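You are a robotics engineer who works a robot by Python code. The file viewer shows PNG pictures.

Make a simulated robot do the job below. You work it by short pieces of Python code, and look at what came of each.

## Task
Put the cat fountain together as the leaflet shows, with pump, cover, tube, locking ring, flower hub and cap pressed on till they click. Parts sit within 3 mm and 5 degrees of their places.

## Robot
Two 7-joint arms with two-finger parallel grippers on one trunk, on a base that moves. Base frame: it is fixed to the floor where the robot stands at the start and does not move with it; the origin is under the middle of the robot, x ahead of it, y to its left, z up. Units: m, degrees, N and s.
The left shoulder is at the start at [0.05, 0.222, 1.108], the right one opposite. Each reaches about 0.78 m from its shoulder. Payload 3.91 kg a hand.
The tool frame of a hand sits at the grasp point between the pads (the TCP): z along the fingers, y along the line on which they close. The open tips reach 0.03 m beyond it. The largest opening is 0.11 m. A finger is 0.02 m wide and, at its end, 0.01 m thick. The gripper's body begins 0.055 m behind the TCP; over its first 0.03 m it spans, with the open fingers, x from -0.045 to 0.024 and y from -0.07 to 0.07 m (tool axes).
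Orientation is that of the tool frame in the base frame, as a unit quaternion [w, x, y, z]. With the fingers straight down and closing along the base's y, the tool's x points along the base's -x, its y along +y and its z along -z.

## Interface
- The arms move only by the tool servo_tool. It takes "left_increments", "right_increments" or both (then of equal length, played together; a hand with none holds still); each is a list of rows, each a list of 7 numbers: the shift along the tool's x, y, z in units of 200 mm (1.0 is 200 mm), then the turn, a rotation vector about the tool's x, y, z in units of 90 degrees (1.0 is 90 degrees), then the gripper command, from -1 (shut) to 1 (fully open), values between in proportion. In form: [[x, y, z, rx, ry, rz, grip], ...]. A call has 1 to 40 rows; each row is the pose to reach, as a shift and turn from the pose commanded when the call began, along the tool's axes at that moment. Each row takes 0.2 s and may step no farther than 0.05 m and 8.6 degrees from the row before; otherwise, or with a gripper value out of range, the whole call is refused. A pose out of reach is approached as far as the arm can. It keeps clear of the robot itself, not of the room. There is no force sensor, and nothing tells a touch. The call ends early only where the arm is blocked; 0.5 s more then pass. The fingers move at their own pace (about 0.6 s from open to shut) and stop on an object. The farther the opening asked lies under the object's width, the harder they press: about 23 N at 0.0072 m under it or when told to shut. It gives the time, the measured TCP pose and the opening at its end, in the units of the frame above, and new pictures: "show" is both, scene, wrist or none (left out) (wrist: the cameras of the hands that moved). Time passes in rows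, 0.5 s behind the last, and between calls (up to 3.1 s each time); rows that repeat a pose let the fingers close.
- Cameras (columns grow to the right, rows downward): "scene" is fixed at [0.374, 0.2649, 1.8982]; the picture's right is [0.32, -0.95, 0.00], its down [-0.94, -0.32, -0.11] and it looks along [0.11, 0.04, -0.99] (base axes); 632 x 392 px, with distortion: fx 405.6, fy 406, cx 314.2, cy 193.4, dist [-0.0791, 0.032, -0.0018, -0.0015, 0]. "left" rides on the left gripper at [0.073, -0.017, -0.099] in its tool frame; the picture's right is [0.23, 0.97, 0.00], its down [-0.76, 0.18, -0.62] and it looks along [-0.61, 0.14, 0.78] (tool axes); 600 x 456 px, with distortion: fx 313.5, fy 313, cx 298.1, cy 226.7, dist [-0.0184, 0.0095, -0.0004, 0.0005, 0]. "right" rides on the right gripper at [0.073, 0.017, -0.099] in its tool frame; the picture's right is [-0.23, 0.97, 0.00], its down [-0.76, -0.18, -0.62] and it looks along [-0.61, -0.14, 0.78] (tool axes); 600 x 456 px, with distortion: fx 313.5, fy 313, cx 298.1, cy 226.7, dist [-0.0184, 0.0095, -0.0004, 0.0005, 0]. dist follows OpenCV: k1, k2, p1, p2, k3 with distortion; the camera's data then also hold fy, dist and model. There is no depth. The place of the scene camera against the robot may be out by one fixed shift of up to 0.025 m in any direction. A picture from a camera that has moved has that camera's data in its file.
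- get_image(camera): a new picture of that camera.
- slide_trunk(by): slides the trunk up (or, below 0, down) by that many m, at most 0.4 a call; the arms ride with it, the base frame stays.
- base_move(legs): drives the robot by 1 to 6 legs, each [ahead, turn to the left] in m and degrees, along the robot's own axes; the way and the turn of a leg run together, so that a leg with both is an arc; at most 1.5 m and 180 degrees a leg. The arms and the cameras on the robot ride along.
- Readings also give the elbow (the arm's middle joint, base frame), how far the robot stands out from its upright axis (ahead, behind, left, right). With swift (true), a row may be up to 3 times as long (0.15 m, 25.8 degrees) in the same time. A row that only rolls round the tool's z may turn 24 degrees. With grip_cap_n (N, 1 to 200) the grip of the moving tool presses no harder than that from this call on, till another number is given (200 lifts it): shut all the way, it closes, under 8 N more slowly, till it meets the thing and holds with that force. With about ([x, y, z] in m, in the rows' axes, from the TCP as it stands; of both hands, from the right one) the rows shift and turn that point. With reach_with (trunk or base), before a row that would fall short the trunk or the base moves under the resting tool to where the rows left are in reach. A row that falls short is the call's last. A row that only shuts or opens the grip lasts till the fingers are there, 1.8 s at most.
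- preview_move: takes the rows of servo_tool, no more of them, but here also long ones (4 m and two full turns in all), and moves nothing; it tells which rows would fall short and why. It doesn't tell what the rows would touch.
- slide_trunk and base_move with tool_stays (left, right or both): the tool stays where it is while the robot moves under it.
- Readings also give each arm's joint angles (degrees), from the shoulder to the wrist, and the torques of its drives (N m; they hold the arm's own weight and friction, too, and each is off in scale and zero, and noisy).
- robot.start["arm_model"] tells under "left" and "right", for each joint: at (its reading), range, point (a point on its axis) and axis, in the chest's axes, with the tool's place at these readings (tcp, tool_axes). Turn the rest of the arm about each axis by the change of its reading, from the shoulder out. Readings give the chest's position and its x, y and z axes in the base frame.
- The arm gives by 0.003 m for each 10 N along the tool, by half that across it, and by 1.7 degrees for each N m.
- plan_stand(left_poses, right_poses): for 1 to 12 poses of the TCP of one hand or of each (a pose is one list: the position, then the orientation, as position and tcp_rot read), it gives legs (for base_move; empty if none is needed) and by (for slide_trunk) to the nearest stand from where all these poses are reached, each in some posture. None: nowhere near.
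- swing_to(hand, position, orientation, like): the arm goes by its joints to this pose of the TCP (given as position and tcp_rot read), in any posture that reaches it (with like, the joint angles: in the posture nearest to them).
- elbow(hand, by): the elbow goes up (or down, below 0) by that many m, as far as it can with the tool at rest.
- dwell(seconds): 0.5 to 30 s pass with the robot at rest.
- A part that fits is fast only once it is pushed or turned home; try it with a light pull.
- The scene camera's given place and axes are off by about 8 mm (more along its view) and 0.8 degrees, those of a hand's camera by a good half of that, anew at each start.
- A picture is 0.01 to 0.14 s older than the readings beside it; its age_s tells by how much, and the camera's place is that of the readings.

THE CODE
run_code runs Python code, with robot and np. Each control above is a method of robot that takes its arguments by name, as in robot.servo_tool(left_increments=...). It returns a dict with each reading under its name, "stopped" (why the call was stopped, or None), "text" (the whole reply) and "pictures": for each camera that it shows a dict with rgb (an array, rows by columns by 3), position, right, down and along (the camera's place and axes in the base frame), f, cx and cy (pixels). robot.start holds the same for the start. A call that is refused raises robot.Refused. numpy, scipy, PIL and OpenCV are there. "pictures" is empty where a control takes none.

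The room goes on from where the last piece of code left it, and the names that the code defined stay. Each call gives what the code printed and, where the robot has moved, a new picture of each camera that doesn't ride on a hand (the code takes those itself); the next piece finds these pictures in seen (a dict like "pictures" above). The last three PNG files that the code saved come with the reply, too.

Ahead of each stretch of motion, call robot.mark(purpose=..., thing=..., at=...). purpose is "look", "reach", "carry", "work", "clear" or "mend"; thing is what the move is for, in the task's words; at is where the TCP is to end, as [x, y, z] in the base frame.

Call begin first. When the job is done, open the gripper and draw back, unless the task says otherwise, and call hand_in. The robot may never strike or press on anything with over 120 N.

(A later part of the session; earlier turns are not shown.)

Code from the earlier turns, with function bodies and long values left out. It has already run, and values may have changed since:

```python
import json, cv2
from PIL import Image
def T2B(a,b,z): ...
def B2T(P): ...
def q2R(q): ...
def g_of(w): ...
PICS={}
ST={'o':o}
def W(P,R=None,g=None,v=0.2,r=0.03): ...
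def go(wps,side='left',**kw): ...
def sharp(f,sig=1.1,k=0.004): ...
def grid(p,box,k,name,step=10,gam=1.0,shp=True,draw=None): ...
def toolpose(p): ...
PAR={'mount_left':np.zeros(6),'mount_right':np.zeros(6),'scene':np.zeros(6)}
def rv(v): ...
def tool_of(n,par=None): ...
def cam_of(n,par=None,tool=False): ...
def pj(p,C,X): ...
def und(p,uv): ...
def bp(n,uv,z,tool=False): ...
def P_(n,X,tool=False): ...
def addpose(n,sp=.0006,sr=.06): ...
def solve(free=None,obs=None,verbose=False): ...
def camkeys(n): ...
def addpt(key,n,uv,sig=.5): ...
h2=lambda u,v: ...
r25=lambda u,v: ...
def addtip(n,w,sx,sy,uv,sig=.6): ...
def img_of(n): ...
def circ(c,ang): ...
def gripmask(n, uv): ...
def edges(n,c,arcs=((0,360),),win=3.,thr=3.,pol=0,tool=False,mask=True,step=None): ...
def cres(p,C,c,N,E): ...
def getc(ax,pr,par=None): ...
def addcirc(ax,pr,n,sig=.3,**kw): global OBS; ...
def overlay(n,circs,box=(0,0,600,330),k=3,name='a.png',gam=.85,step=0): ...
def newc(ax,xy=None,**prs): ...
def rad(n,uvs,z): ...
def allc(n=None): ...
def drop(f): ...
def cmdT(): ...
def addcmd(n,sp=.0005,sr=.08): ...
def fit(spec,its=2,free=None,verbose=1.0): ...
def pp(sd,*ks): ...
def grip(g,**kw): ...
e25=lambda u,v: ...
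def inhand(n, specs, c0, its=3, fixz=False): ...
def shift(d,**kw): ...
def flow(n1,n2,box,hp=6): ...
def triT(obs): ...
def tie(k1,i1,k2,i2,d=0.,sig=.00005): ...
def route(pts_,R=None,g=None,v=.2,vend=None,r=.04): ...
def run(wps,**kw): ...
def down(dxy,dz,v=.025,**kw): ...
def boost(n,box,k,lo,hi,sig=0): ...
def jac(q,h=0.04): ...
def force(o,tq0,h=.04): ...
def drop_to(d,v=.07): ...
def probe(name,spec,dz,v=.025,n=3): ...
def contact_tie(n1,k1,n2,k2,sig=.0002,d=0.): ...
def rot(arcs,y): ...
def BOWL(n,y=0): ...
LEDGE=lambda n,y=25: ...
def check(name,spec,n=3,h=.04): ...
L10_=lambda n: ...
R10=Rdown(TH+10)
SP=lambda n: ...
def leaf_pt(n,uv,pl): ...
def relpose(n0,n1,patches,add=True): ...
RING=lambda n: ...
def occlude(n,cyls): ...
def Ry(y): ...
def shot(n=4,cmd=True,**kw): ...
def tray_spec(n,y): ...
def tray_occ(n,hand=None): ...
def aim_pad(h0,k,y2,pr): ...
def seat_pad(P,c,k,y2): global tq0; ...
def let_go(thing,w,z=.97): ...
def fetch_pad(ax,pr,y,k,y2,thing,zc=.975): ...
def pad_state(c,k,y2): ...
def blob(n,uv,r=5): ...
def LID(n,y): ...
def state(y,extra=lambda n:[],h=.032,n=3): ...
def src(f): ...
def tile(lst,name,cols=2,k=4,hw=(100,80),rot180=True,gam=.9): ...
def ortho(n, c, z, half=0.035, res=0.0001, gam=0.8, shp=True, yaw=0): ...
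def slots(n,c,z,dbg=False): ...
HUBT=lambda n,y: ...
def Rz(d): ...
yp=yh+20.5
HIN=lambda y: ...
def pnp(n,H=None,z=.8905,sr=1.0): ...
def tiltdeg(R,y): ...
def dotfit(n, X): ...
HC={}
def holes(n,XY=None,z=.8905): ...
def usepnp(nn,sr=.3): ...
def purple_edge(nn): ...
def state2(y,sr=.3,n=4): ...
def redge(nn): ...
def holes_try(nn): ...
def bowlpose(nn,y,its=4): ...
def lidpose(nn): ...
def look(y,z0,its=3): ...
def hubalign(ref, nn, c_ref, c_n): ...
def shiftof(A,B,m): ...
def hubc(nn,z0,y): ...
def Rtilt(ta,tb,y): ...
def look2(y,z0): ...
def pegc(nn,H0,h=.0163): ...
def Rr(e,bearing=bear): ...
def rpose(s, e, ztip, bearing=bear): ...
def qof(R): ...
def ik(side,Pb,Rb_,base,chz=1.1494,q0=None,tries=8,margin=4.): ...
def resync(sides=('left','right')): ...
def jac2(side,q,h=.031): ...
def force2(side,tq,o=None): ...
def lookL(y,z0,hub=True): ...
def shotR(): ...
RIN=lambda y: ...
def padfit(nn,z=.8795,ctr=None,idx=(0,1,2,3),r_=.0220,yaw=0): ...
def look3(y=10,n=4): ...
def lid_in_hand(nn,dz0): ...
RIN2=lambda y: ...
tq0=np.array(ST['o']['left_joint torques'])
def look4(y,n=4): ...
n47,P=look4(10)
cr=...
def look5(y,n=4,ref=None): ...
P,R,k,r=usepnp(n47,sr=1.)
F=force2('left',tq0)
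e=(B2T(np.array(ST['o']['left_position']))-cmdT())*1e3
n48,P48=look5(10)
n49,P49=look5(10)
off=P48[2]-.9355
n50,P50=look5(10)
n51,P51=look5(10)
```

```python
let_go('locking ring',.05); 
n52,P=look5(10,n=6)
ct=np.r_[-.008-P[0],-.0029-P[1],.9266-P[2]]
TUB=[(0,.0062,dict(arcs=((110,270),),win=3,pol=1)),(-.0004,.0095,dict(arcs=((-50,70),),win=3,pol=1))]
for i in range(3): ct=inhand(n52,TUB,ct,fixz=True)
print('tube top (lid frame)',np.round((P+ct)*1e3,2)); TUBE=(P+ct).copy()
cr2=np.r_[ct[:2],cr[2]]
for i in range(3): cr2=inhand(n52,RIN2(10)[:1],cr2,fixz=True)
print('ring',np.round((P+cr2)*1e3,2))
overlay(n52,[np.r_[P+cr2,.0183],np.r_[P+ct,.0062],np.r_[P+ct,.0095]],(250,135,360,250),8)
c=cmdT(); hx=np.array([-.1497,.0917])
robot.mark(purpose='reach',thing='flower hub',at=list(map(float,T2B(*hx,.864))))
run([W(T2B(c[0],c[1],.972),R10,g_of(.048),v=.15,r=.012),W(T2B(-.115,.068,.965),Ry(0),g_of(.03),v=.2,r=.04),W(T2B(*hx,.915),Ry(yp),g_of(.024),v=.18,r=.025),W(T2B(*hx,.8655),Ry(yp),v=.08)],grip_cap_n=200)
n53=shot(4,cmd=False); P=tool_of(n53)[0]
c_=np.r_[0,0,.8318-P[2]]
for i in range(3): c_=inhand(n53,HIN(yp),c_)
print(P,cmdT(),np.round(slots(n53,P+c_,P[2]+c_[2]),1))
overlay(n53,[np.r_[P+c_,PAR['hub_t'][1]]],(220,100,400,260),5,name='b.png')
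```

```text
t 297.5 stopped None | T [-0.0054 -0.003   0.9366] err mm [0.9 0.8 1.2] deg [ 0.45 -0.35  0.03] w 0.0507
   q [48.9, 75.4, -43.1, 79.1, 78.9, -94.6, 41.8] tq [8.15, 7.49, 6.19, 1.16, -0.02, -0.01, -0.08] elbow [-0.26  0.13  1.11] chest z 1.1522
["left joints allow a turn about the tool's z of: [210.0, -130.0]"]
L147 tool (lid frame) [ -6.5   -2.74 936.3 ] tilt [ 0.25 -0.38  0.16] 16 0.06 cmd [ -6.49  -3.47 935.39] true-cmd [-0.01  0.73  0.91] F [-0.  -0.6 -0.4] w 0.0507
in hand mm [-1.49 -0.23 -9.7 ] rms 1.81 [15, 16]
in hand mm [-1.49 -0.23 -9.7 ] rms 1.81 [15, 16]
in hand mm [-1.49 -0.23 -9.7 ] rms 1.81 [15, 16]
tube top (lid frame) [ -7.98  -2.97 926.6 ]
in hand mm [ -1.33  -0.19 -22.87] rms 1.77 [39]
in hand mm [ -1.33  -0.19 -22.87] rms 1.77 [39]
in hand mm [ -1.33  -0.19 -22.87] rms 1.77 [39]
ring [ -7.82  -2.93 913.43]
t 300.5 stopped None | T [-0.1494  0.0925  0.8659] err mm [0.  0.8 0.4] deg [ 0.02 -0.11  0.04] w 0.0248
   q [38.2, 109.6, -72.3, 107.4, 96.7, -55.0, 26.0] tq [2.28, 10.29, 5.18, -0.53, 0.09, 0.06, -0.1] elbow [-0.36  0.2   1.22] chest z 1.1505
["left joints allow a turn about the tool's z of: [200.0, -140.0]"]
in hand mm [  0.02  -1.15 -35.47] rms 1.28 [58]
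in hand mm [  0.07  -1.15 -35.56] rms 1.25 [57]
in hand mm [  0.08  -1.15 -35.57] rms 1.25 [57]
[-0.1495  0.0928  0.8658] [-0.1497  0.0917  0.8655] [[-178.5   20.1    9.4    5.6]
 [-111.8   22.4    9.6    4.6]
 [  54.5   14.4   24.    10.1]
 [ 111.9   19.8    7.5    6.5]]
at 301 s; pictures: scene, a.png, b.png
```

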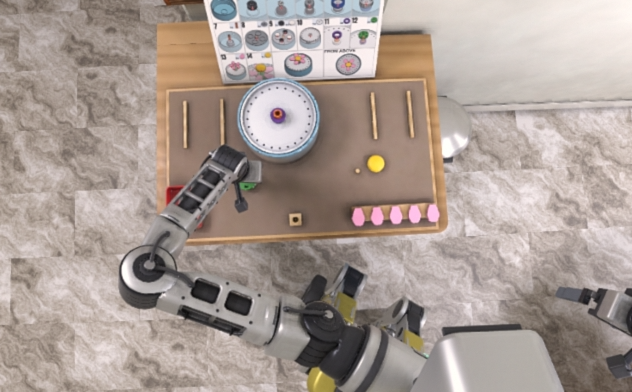

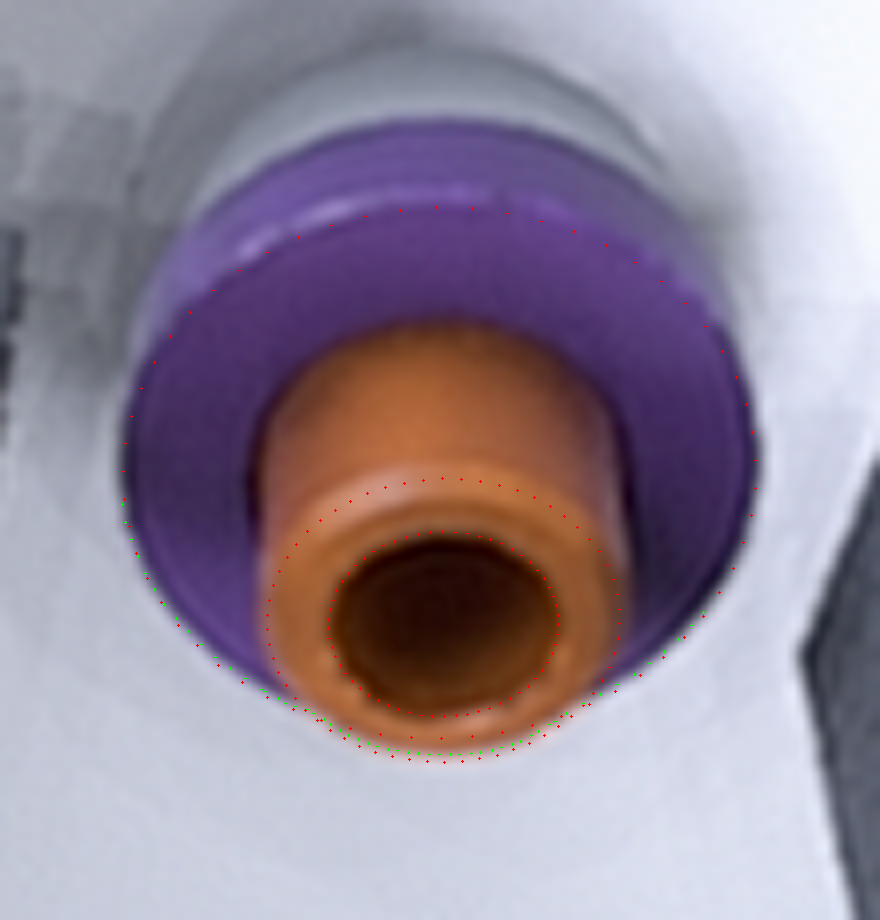

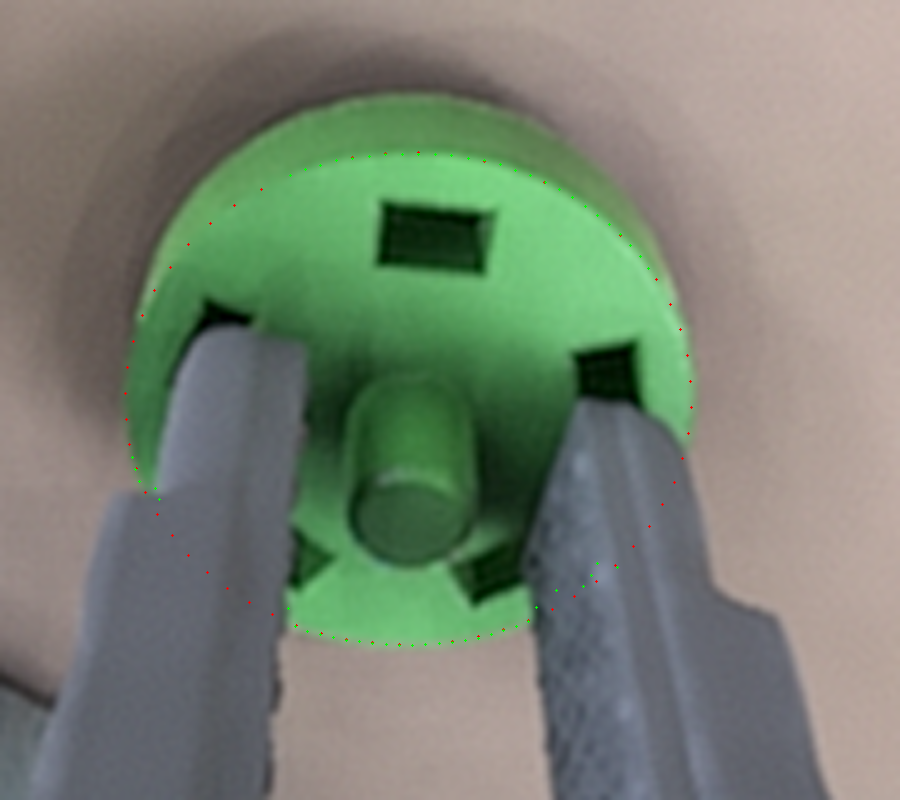

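```python
shift([0,-.0015,-.0016],v=.03)
grip(-1)
n54=shot(4,cmd=False); P=tool_of(n54)[0]; zh=.8318-(P[2]+cmdT()[2])/2
c_=np.r_[0,0,zh]
for i in range(3): c_=inhand(n54,HIN(yp),c_,fixz=True)
tg=TUBE[:2]-np.array([c_[0],0.])-np.array([0,.0004])
robot.mark(purpose='carry',thing='flower hub',at=list(map(float,T2B(*tg,.971))))
c=cmdT()
run([W(T2B(c[0],c[1],.94),Ry(yp),v=.18,r=.04),W(T2B(-.10,.058,.997),Ry(yp),v=.2,r=.035),W(T2B(*tg,.997),Ry(yp),v=.18,r=.008),W(T2B(*tg,.9835),Ry(yp),v=.06)])
tq0=np.array(ST['o']['left_joint torques'])
n55,P=look5(yp,n=6)
for i in range(2): c_=inhand(n55,HIN(yp),c_,fixz=True)
print('hub',np.round((P+c_)*1e3,2),'tube',np.round(TUBE*1e3,2))
a=np.hstack([ortho(n55,P+c_,P[2]+c_[2],half=.032),ortho(n55,P+c_,P[2]+c_[2]+.0163,half=.032)]).copy()
for x0 in (320,960):
    cv2.circle(a,(x0,320),281,(255,0,0),1); cv2.circle(a,(x0,320),50,(255,0,0),1)
for an in (180,108,-108,36,-36):
    u=np.array([np.cos(np.radians(an)),np.sin(np.radians(an))]); v=np.array([-u[1],u[0]])
    pts=np.array([(19.8+i*3.1)*u+j*5.1*v for i,j in ((-1,-1),(-1,1),(1,1),(1,-1))]); cv2.polylines(a,[np.round(320-10*pts[:,::-1]).astype(np.int32)],True,(255,0,0),1)
Image.fromarray(a).save('a.png')
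```

```text
t 301.3 stopped None | T [-0.1512  0.0903  0.8636] err mm [-1.4 -0.5 -0.3] deg [ 0.02 -0.11 -0.07] w 0.0248
   q [38.1, 109.2, -72.2, 107.5, 96.2, -54.9, 26.5] tq [2.21, 9.52, 5.32, -0.48, -0.05, 0.02, -0.04] elbow [-0.36  0.2   1.22] chest z 1.1505
["left joints allow a turn about the tool's z of: [200.0, -140.0]"]
t 301.9 stopped None | T [-0.15    0.0922  0.8641] err mm [-1.   1.7  0.2] deg [ 0.02 -0.11 -0.07] w 0.0105
   q [38.1, 109.3, -72.2, 107.6, 96.3, -54.9, 26.5] tq [2.32, 9.45, 5.18, -0.39, -0.07, 0.01, -0.05] elbow [-0.36  0.2   1.22] chest z 1.1505
["left joints allow a turn about the tool's z of: [200.0, -140.0]"]
in hand mm [ -0.53  -0.04 -32.1 ] rms 0.89 [45]
in hand mm [ -0.53  -0.04 -32.11] rms 0.89 [45]
in hand mm [ -0.53  -0.04 -32.11] rms 0.89 [45]
t 304.6 stopped None | T [-0.0084 -0.003   0.983 ] err mm [-1.   0.1 -0.5] deg [0.11 0.02 0.04] w 0.0105
   q [49.9, 73.6, -34.1, 79.4, 76.0, -104.3, 26.3] tq [7.95, 8.19, 5.9, 1.94, 0.09, 0.11, -0.04] elbow [-0.26  0.13  1.11] chest z 1.1547
["left joints allow a turn about the tool's z of: [200.0, -150.0]"]
L150 tool (lid frame) [ -7.78  -3.68 983.3 ] tilt [ 0.13 -0.12  0.08] 16 0.07 cmd [ -7.45  -3.37 983.5 ] true-cmd [-0.33 -0.31 -0.2 ] F [0. 0. 0.] w 0.0105
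in hand mm [ -0.66   0.37 -32.11] rms 1.58 [40]
in hand mm [ -0.66   0.37 -32.11] rms 1.58 [40]
hub [ -8.44  -3.31 951.19] tube [ -7.98  -2.97 926.6 ]
at 305 s; pictures: scene, a.png
```

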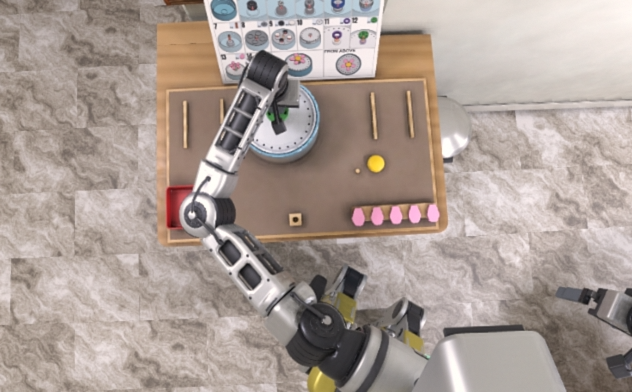

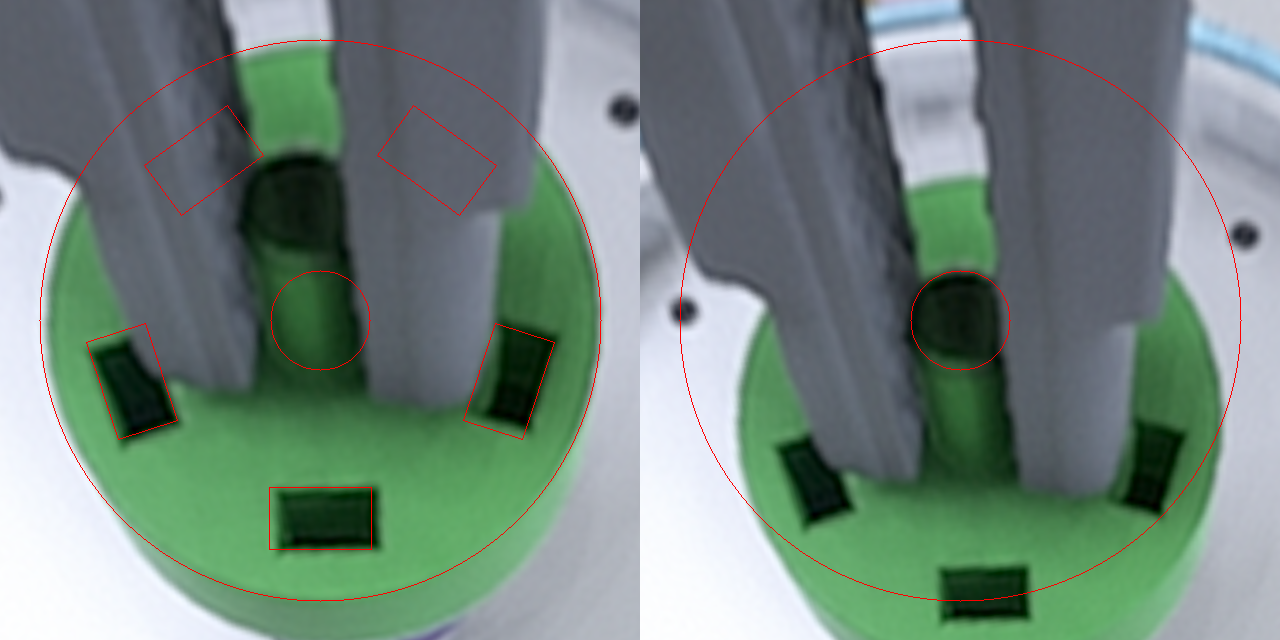

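```python
yq=yp-1.7; c=cmdT()
go([W(T2B(c[0]+.0003,c[1]+.00065,c[2]-.002),Ry(yq),v=.02,r=.001),W(T2B(c[0]+.0003,c[1]+.00065,c[2]-.0102),Ry(yq),v=.02)])
n56,P=look5(yq)
for i in range(2): c_=inhand(n56,HIN(yq),c_,fixz=True)
print('hub',np.round((P+c_)*1e3,2))
```

```text
t 305.7 stopped None | T [-0.0079 -0.0027  0.9737] err mm [-0.7 -0.3  0.4] deg [ 0.13 -0.1  -0.11] w 0.0105
   q [48.4, 73.8, -34.4, 79.4, 76.3, -102.5, 24.4] tq [7.05, 8.13, 5.68, 1.95, 0.13, 0.06, -0.01] elbow [-0.26  0.13  1.11] chest z 1.1547
["left joints allow a turn about the tool's z of: [190.0, -150.0]"]
L151 tool (lid frame) [ -7.52  -2.61 973.71] tilt [ 0.09 -0.2  -0.01] 16 0.06 cmd [ -7.15  -2.72 973.3 ] true-cmd [-0.37  0.11  0.41] F [0.3 0.  1.3] w 0.0105
in hand mm [ -0.62   0.38 -32.11] rms 1.54 [39]
in hand mm [ -0.62   0.38 -32.11] rms 1.54 [39]
hub [ -8.15  -2.22 941.6 ]
at 306 s; pictures: scene
```

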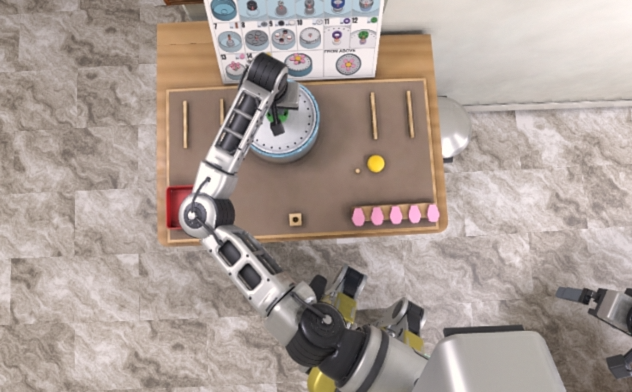

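```python
shift([0,-.00035,-.0013],v=.01)
robot.mark(purpose='work',thing='flower hub',at=list(map(float,T2B(*cmdT()[:2],.9705))))
grip(g_of(.018))
n57,P57=look5(yq); H57=hubc(n57,-.032,yq); print('hub',np.round(H57*1e3,2))
c=cmdT(); Rpress=Rtilt(.1,.3,yq)
go([W(T2B(c[0],c[1],.9618),Rpress,v=.012)])
n58,P58=look5(yq); H58=hubc(n58,-.031,yq); print('hub',np.round(H58*1e3,2))
go([W(T2B(c[0],c[1],.9730),Ry(yq),v=.02)])
n59,P59=look5(yq,n=6); H59=hubc(n59,-.033,yq); print('hub',np.round(H59*1e3,2))
def hubview(nn,Hc,name='a.png',yaw=0.):
    a=np.hstack([ortho(nn,Hc,Hc[2],half=.032),ortho(nn,Hc,Hc[2]+.0163,half=.032)]).copy()
    for x0 in (320,960): cv2.circle(a,(x0,320),278,(255,0,0),1); cv2.circle(a,(x0,320),50,(255,0,0),1)
    for an in np.array((180,108,-108,36,-36))+yaw:
        u=np.array([np.cos(np.radians(an)),np.sin(np.radians(an))]); v=np.array([-u[1],u[0]])
        pts=np.array([(19.8+i*3.1)*u+j*5.1*v for i,j in ((-1,-1),(-1,1),(1,1),(1,-1))]); cv2.polylines(a,[np.round(320-10*pts[:,::-1]).astype(np.int32)],True,(255,0,0),1)
    Image.fromarray(a).save(name)
hubview(n59,np.r_[TUBE[:2],.9402])
```

```text
t 306.4 stopped None | T [-0.0075 -0.002   0.9721] err mm [-0.7  0.9  0.1] deg [ 0.13 -0.1  -0.11] w 0.0105
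   q [48.2, 73.9, -34.4, 79.5, 76.3, -102.3, 24.4] tq [7.13, 8.01, 5.66, 1.7, 0.04, -0.08, -0.04] elbow [-0.26  0.13  1.11] chest z 1.1547
["left joints allow a turn about the tool's z of: [190.0, -150.0]"]
t 306.9 stopped None | T [-0.0078 -0.0029  0.9709] err mm [-0.7 -0.  -1.1] deg [ 0.13 -0.1  -0.11] w 0.0178
   q [48.0, 73.9, -34.4, 79.5, 76.4, -102.1, 24.4] tq [8.13, 8.88, 6.23, 1.59, 0.05, -0.03, -0.1] elbow [-0.26  0.13  1.1 ] chest z 1.1546
["left joints allow a turn about the tool's z of: [190.0, -150.0]"]
L152 tool (lid frame) [ -7.6   -2.81 971.55] tilt [ 0.08 -0.26 -0.03] 16 0.07 cmd [ -7.15  -3.07 972.  ] true-cmd [-0.45  0.26 -0.45] F [ 0.4 -0.6 -1. ] w 0.0178
hub [ -7.41  -2.58 939.89]
t 308.2 stopped None | T [-0.0088 -0.0028  0.9699] err mm [-1.7 -0.3  8.1] deg [ 0.16 -0.53  0.  ] w 0.0178
   q [47.7, 73.8, -34.3, 79.2, 76.3, -101.8, 24.3] tq [1.99, 5.25, 1.81, 0.69, 0.14, 0.33, -0.03] elbow [-0.26  0.13  1.1 ] chest z 1.1546
["left joints allow a turn about the tool's z of: [190.0, -150.0]"]
L153 tool (lid frame) [ -7.79  -2.66 970.77] tilt [-0.02 -0.31  0.08] 16 0.07 cmd [ -7.15  -3.07 961.8 ] true-cmd [-0.64  0.41  8.97] F [-0.8  0.5 15.7] w 0.0178
hub [ -7.94  -2.68 940.3 ]
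t 309.1 stopped None | T [-0.0065 -0.0037  0.9729] err mm [ 0.8 -0.3 -0.1] deg [-0.11 -0.01 -0.11] w 0.0178
   q [48.4, 73.6, -34.3, 79.1, 76.2, -102.8, 24.3] tq [8.33, 7.7, 6.15, 1.53, -0.05, -0.06, -0.08] elbow [-0.26  0.13  1.1 ] chest z 1.1553
["left joints allow a turn about the tool's z of: [190.0, -150.0]"]
L154 tool (lid frame) [ -7.59  -2.51 972.78] tilt [0.06 0.12 0.01] 16 0.07 cmd [ -7.15  -3.07 973.  ] true-cmd [-0.43  0.56 -0.22] F [ 0.3 -0.8 -0.5] w 0.0178
hub [ -7.44  -2.65 939.84]
at 309 s; pictures: scene, a.png
```

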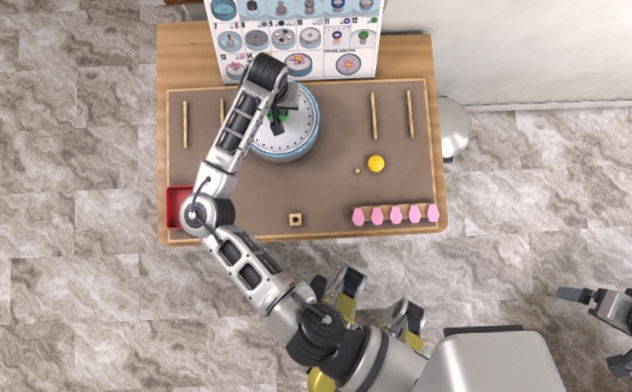

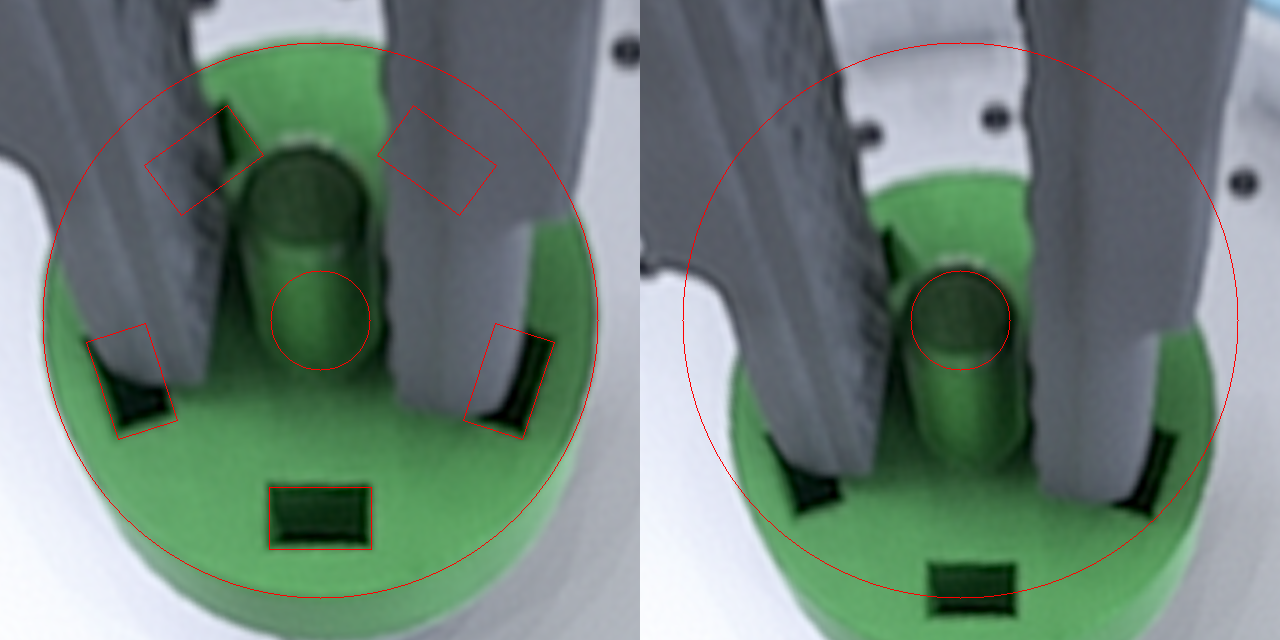

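```python
shift([0,-.00045,0],v=.01)
grip(-1,grip_cap_n=4)
n60,P60=look5(yq)
shift([0,0,.0014],v=.003)
n61,P61=look5(yq); print('moved',np.round((P61-P60)*1e3,2),'hub flow',flow(n60,n61,(265,135,345,168)),'lid flow',flow(n60,n61,(165,20,225,190)))
```

```text
t 309.6 stopped None | T [-0.0087 -0.0037  0.9727] err mm [-1.4 -0.7 -0.3] deg [-0.11 -0.01 -0.11] w 0.0178
   q [48.4, 73.5, -34.3, 79.2, 76.2, -102.8, 24.4] tq [8.6, 7.61, 6.1, 2.08, -0.04, -0.06, -0.05] elbow [-0.26  0.13  1.11] chest z 1.1554
["left joints allow a turn about the tool's z of: [190.0, -150.0]"]
t 310.6 stopped None | T [-0.0089 -0.0035  0.9728] err mm [-1.6 -0.6 -0.2] deg [ 0.26 -0.2   0.  ] w 0.0114
   q [48.2, 73.8, -34.2, 79.5, 76.2, -102.5, 24.5] tq [8.52, 7.98, 6.1, 1.81, 0.04, 0.02, -0.03] elbow [-0.26  0.13  1.11] chest z 1.1555
["left joints allow a turn about the tool's z of: [190.0, -150.0]"]
L155 tool (lid frame) [ -7.67  -3.41 973.03] tilt [ 0.08 -0.22  0.01] 16 0.06 cmd [ -7.15  -3.52 973.  ] true-cmd [-0.52  0.11  0.03] F [ 0.2 -0.3 -0.9] w 0.0114
t 311.8 stopped None | T [-0.0087 -0.0033  0.9729] err mm [-1.5 -0.4 -1.5] deg [ 0.13 -0.1   0.  ] w 0.0114
   q [48.2, 73.7, -34.2, 79.5, 76.2, -102.6, 24.5] tq [10.36, 8.78, 7.61, 1.63, -0.08, -0.08, -0.12] elbow [-0.26  0.13  1.11] chest z 1.1554
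["left joints allow a turn about the tool's z of: [190.0, -150.0]"]
L156 tool (lid frame) [ -7.56  -3.33 973.09] tilt [ 0.11 -0.14  0.  ] 16 0.07 cmd [ -7.15  -3.52 974.4 ] true-cmd [-0.41  0.19 -1.31] F [ 0.2 -1.1 -5.6] w 0.0114
moved [0.12 0.08 0.05] hub flow [ 0.03 -0.01  1.  ] lid flow [-0.18 -0.02  1.  ]
at 312 s; pictures: scene
```

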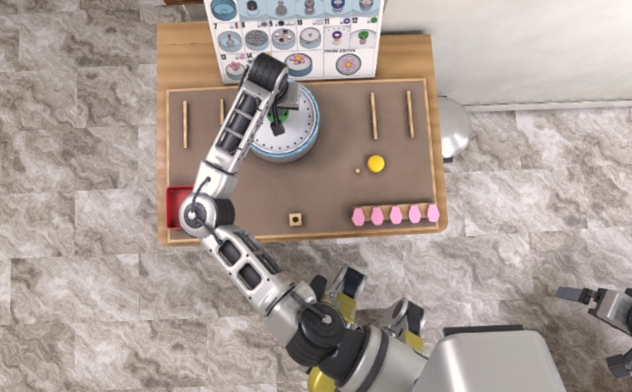

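```python
a_,b_,_=cmdT(); robot.mark(purpose='clear',thing='flower hub',at=list(map(float,T2B(a_,b_,1.0))))
grip(g_of(.024),grip_cap_n=200)
for nn in PICS:
    if PICS[nn]['cam']=='scene': continue
    vis=[]
    for i in range(5):
        X=np.array([[-.255,-.19-.05*i,.84]]); C=cam_of(nn); z=((X[0]-C[0])@C[1])[2]
        if z<.03: continue
        uv=P_(nn,X)[0]
        if 10<uv[0]<590 and 10<uv[1]<440 and not gripmask(nn,uv[None])[0]: vis.append((i,int(uv[0]),int(uv[1]),round(float(z),2)))
    if vis: print(nn,np.round(cam_of(nn)[0],2),vis)
```

```text
t 313.1 stopped None | T [-0.0068 -0.0024  0.9723] err mm [-0.1  1.2 -2.1] deg [ 0.13 -0.1   0.  ] w 0.0243
   q [48.5, 73.6, -34.2, 79.3, 76.1, -102.8, 24.4] tq [7.85, 7.7, 5.91, 1.54, 0.03, 0.09, -0.06] elbow [-0.26  0.13  1.11] chest z 1.1555
["left joints allow a turn about the tool's z of: [190.0, -150.0]"]
R0 [-0.43 -0.23  1.23] [(0, 401, 101, 0.38), (1, 364, 124, 0.4), (2, 331, 145, 0.42), (3, 300, 164, 0.43), (4, 271, 182, 0.45)]
L1 [-0.28 -0.02  1.17] [(0, 152, 92, 0.32), (1, 113, 110, 0.33), (2, 77, 128, 0.34), (3, 44, 144, 0.35), (4, 12, 159, 0.36)]
R1 [-0.33 -0.35  1.23] [(3, 356, 24, 0.33), (4, 323, 62, 0.35)]
L25 [-0.28 -0.27  1.  ] [(0, 446, 98, 0.15), (1, 347, 73, 0.14), (2, 238, 47, 0.14), (3, 119, 18, 0.13)]
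L26 [-0.28 -0.27  0.95] [(0, 498, 142, 0.11), (1, 366, 111, 0.1), (2, 214, 76, 0.1), (3, 42, 36, 0.09)]
L27 [-0.28 -0.27  0.95] [(0, 499, 141, 0.11), (1, 366, 109, 0.1), (2, 213, 74, 0.1), (3, 40, 34, 0.09)]
L93 [-0.33 -0.08  0.98] [(0, 122, 201, 0.17), (1, 43, 218, 0.18)]
L94 [-0.33 -0.08  0.95] [(0, 94, 241, 0.15)]
R2 [-0.41 -0.49  1.27] [(3, 475, 31, 0.37), (4, 433, 55, 0.38)]
at 313 s; pictures: scene
```

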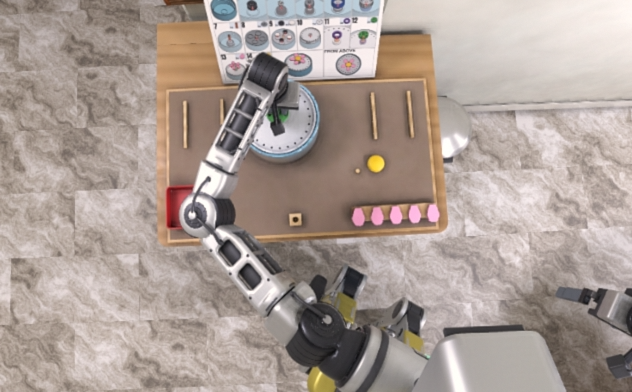

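```python
grid(PICS['L26'],(0,0,600,260),3,'a.png',step=20,gam=1.3)
grid(PICS['L93'],(0,120,200,270),7,'b.png',step=10,gam=1.2)
grid(PICS['L94'],(0,160,170,290),7,'c.png',step=10,gam=1.2)
```

```text
at 313 s; pictures: a.png, b.png, c.png
```

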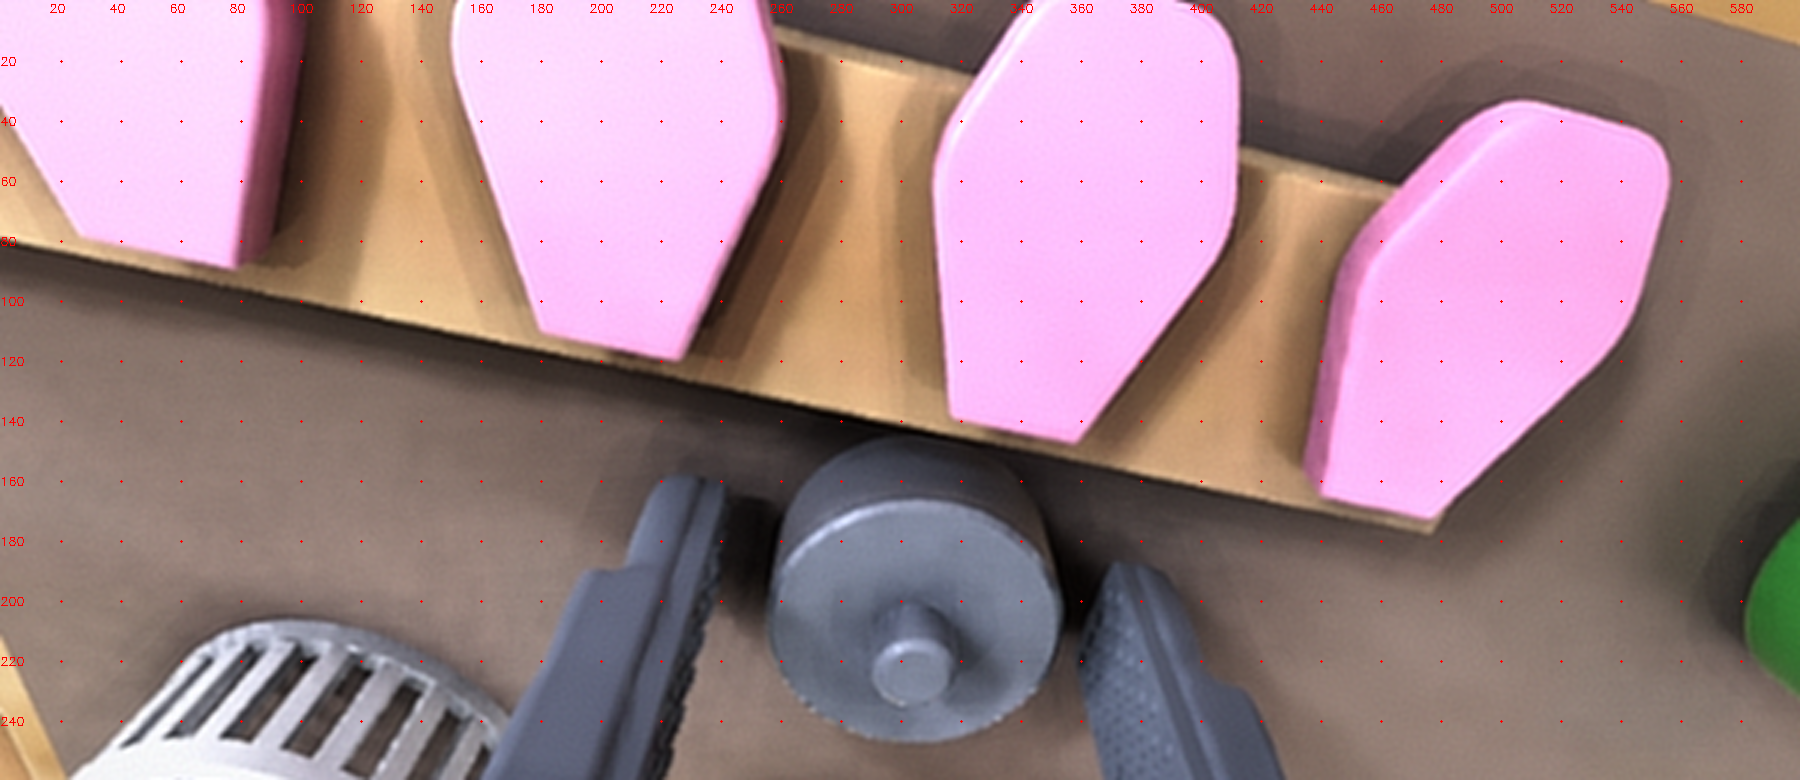

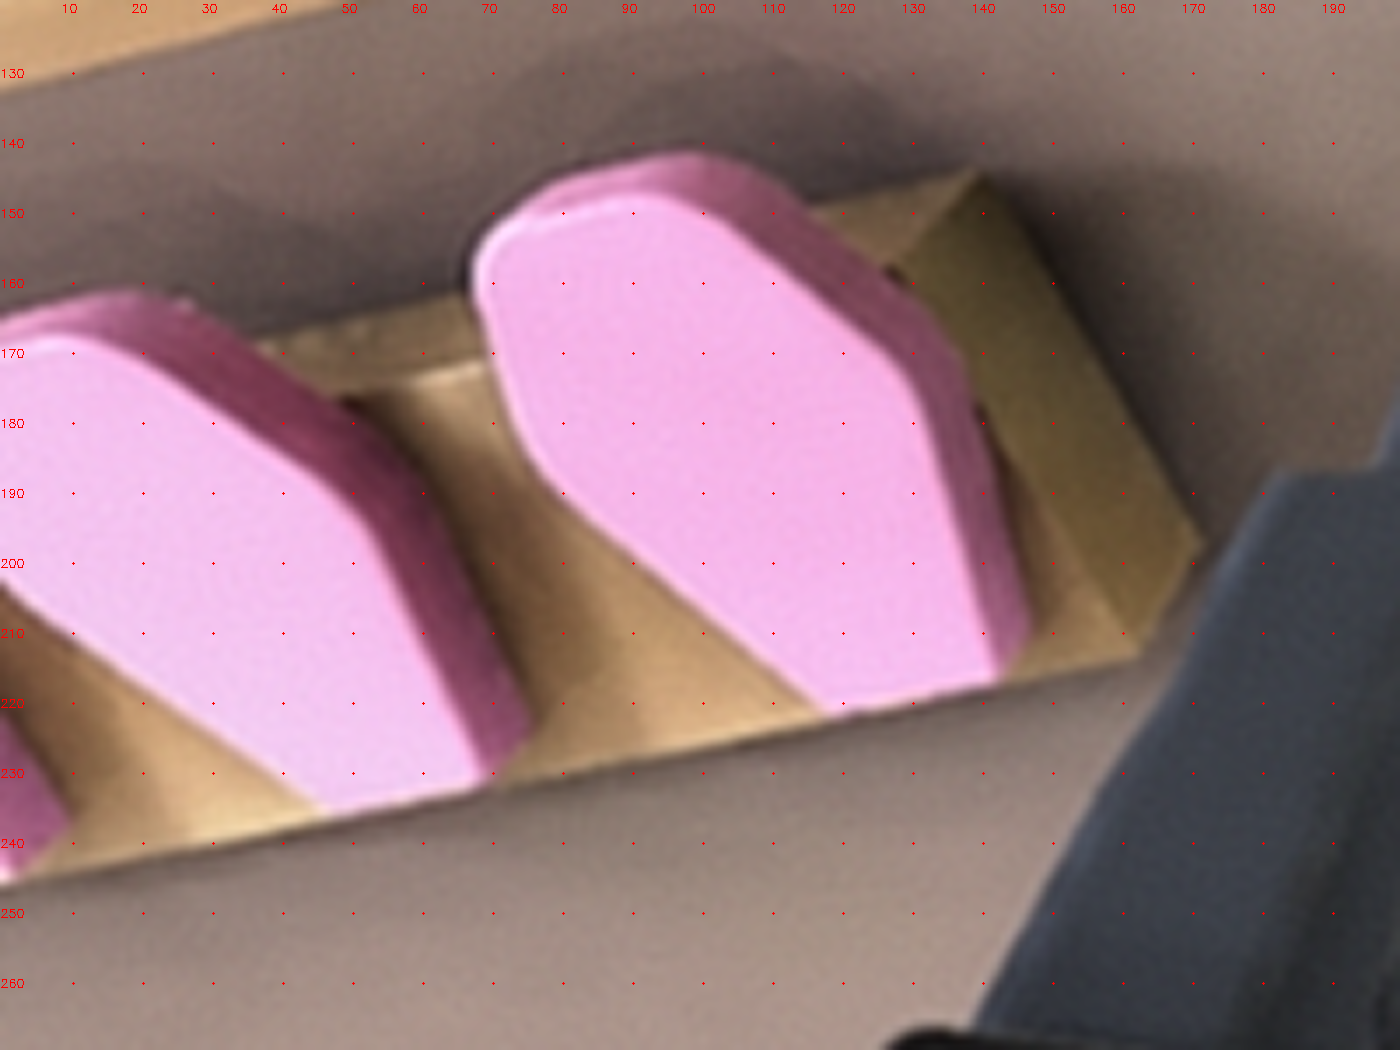

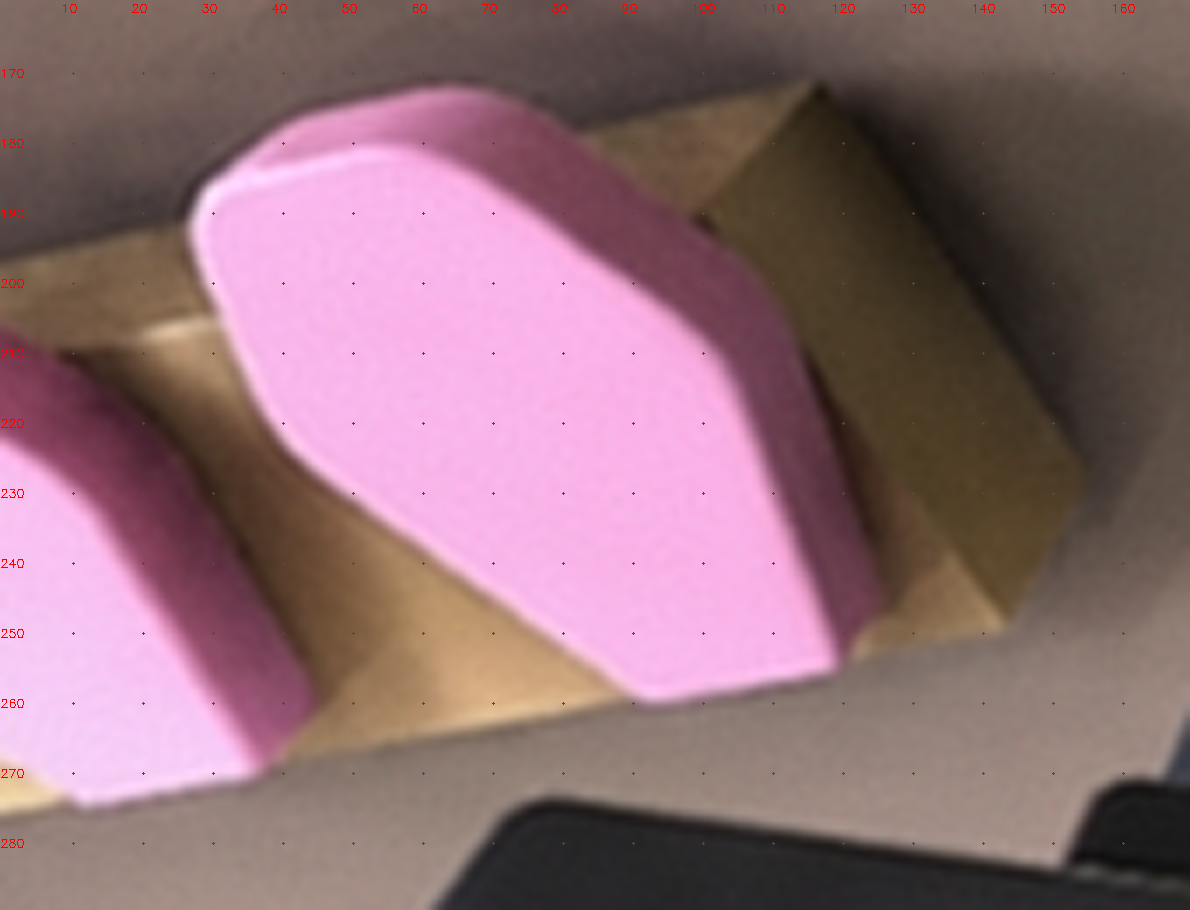

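```python
F={'in-':[('L26',(440,165)),('L93',(118,221.7)),('L94',(91.5,260))],
'in+':[('L26',(477.5,172)),('L93',(142,216.3)),('L94',(119.5,255))],
'w+':[('L26',(543,108)),('L93',(129,173)),('L94',(101.5,209.5))],
'w-':[('L26',(452,92)),('L93',(77,187)),('L94',(40.5,222.5))],
'rack':[('L26',(477,177)),('L93',(162.5,212.5)),('L94',(143,249.3))],
'p1in-':[('L26',(316,138.5)),('L93',(47,236)),('L94',(11,274.5))],
'p1in+':[('L26',(358.5,147)),('L93',(69,231.5)),('L94',(37.5,270))]}
for k,v in F.items():
    X,r=triT([(n_,np.array(u,float)) for n_,u in v]); print(k,np.round(X*1e3,1),r)
    if k=='in+': Xi=X
for z in (.824,.826,.828,.83): print(z,np.round(P_('L93',np.array([[*Xi[:2],z]]))[0],1),np.round(P_('L94',np.array([[*Xi[:2],z]]))[0],1))
print('rack back corner',bp('L94',[(100,190)],.8265),bp('L93',[(127,157.5)],.8265))
ims=[ortho(n_,(-.257,-.19-.05*i),Xi[2],half=.03,gam=1.3) for n_,i in (('L26',0),('L93',0),('L25',0),('L25',1),('L25',2),('L25',3))]
for im in ims:
    for t in range(0,600,100): cv2.line(im,(t,0),(t,599),(255,255,255),1); cv2.line(im,(0,t),(599,t),(255,255,255),1)
Image.fromarray(np.vstack([np.hstack(ims[:3]),np.hstack(ims[3:])])).save('a.png')
```

```text
in- [-240.9 -203.8  835.8] [[0.1, -0.5], [-0.3, -0.0], [0.5, 0.3]]
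in+ [-241.2 -187.8  835.8] [[0.0, -0.0], [0.0, 0.1], [-0.0, -0.1]]
w+ [-268.3 -179.6  835.8] [[-0.1, 0.4], [0.1, 0.1], [-0.3, -0.3]]
w- [-266.7 -212.8  834.9] [[0.4, -1.9], [-0.3, -0.1], [1.2, 1.1]]
rack [-236.1 -180.8  827.8] [[0.2, -0.4], [-0.4, 0.5], [0.5, -0.2]]
p1in- [-240.6 -253.3  835.6] [[0.0, -0.4], [-0.5, -0.1], [0.8, 0.3]]
p1in+ [-240.8 -237.   835.7] [[-0.0, 0.0], [0.2, -0.2], [-0.2, 0.2]]
0.824 [149.6 204.7] [129.3 239.4]
0.826 [148.4 206.6] [127.7 241.9]
0.828 [147.1 208.5] [126.1 244.5]
0.83 [145.9 210.5] [124.4 247.1]
rack back corner [[-0.2732 -0.182   0.8265]] [[-0.2733 -0.1821  0.8265]]
at 313 s; pictures: a.png
```

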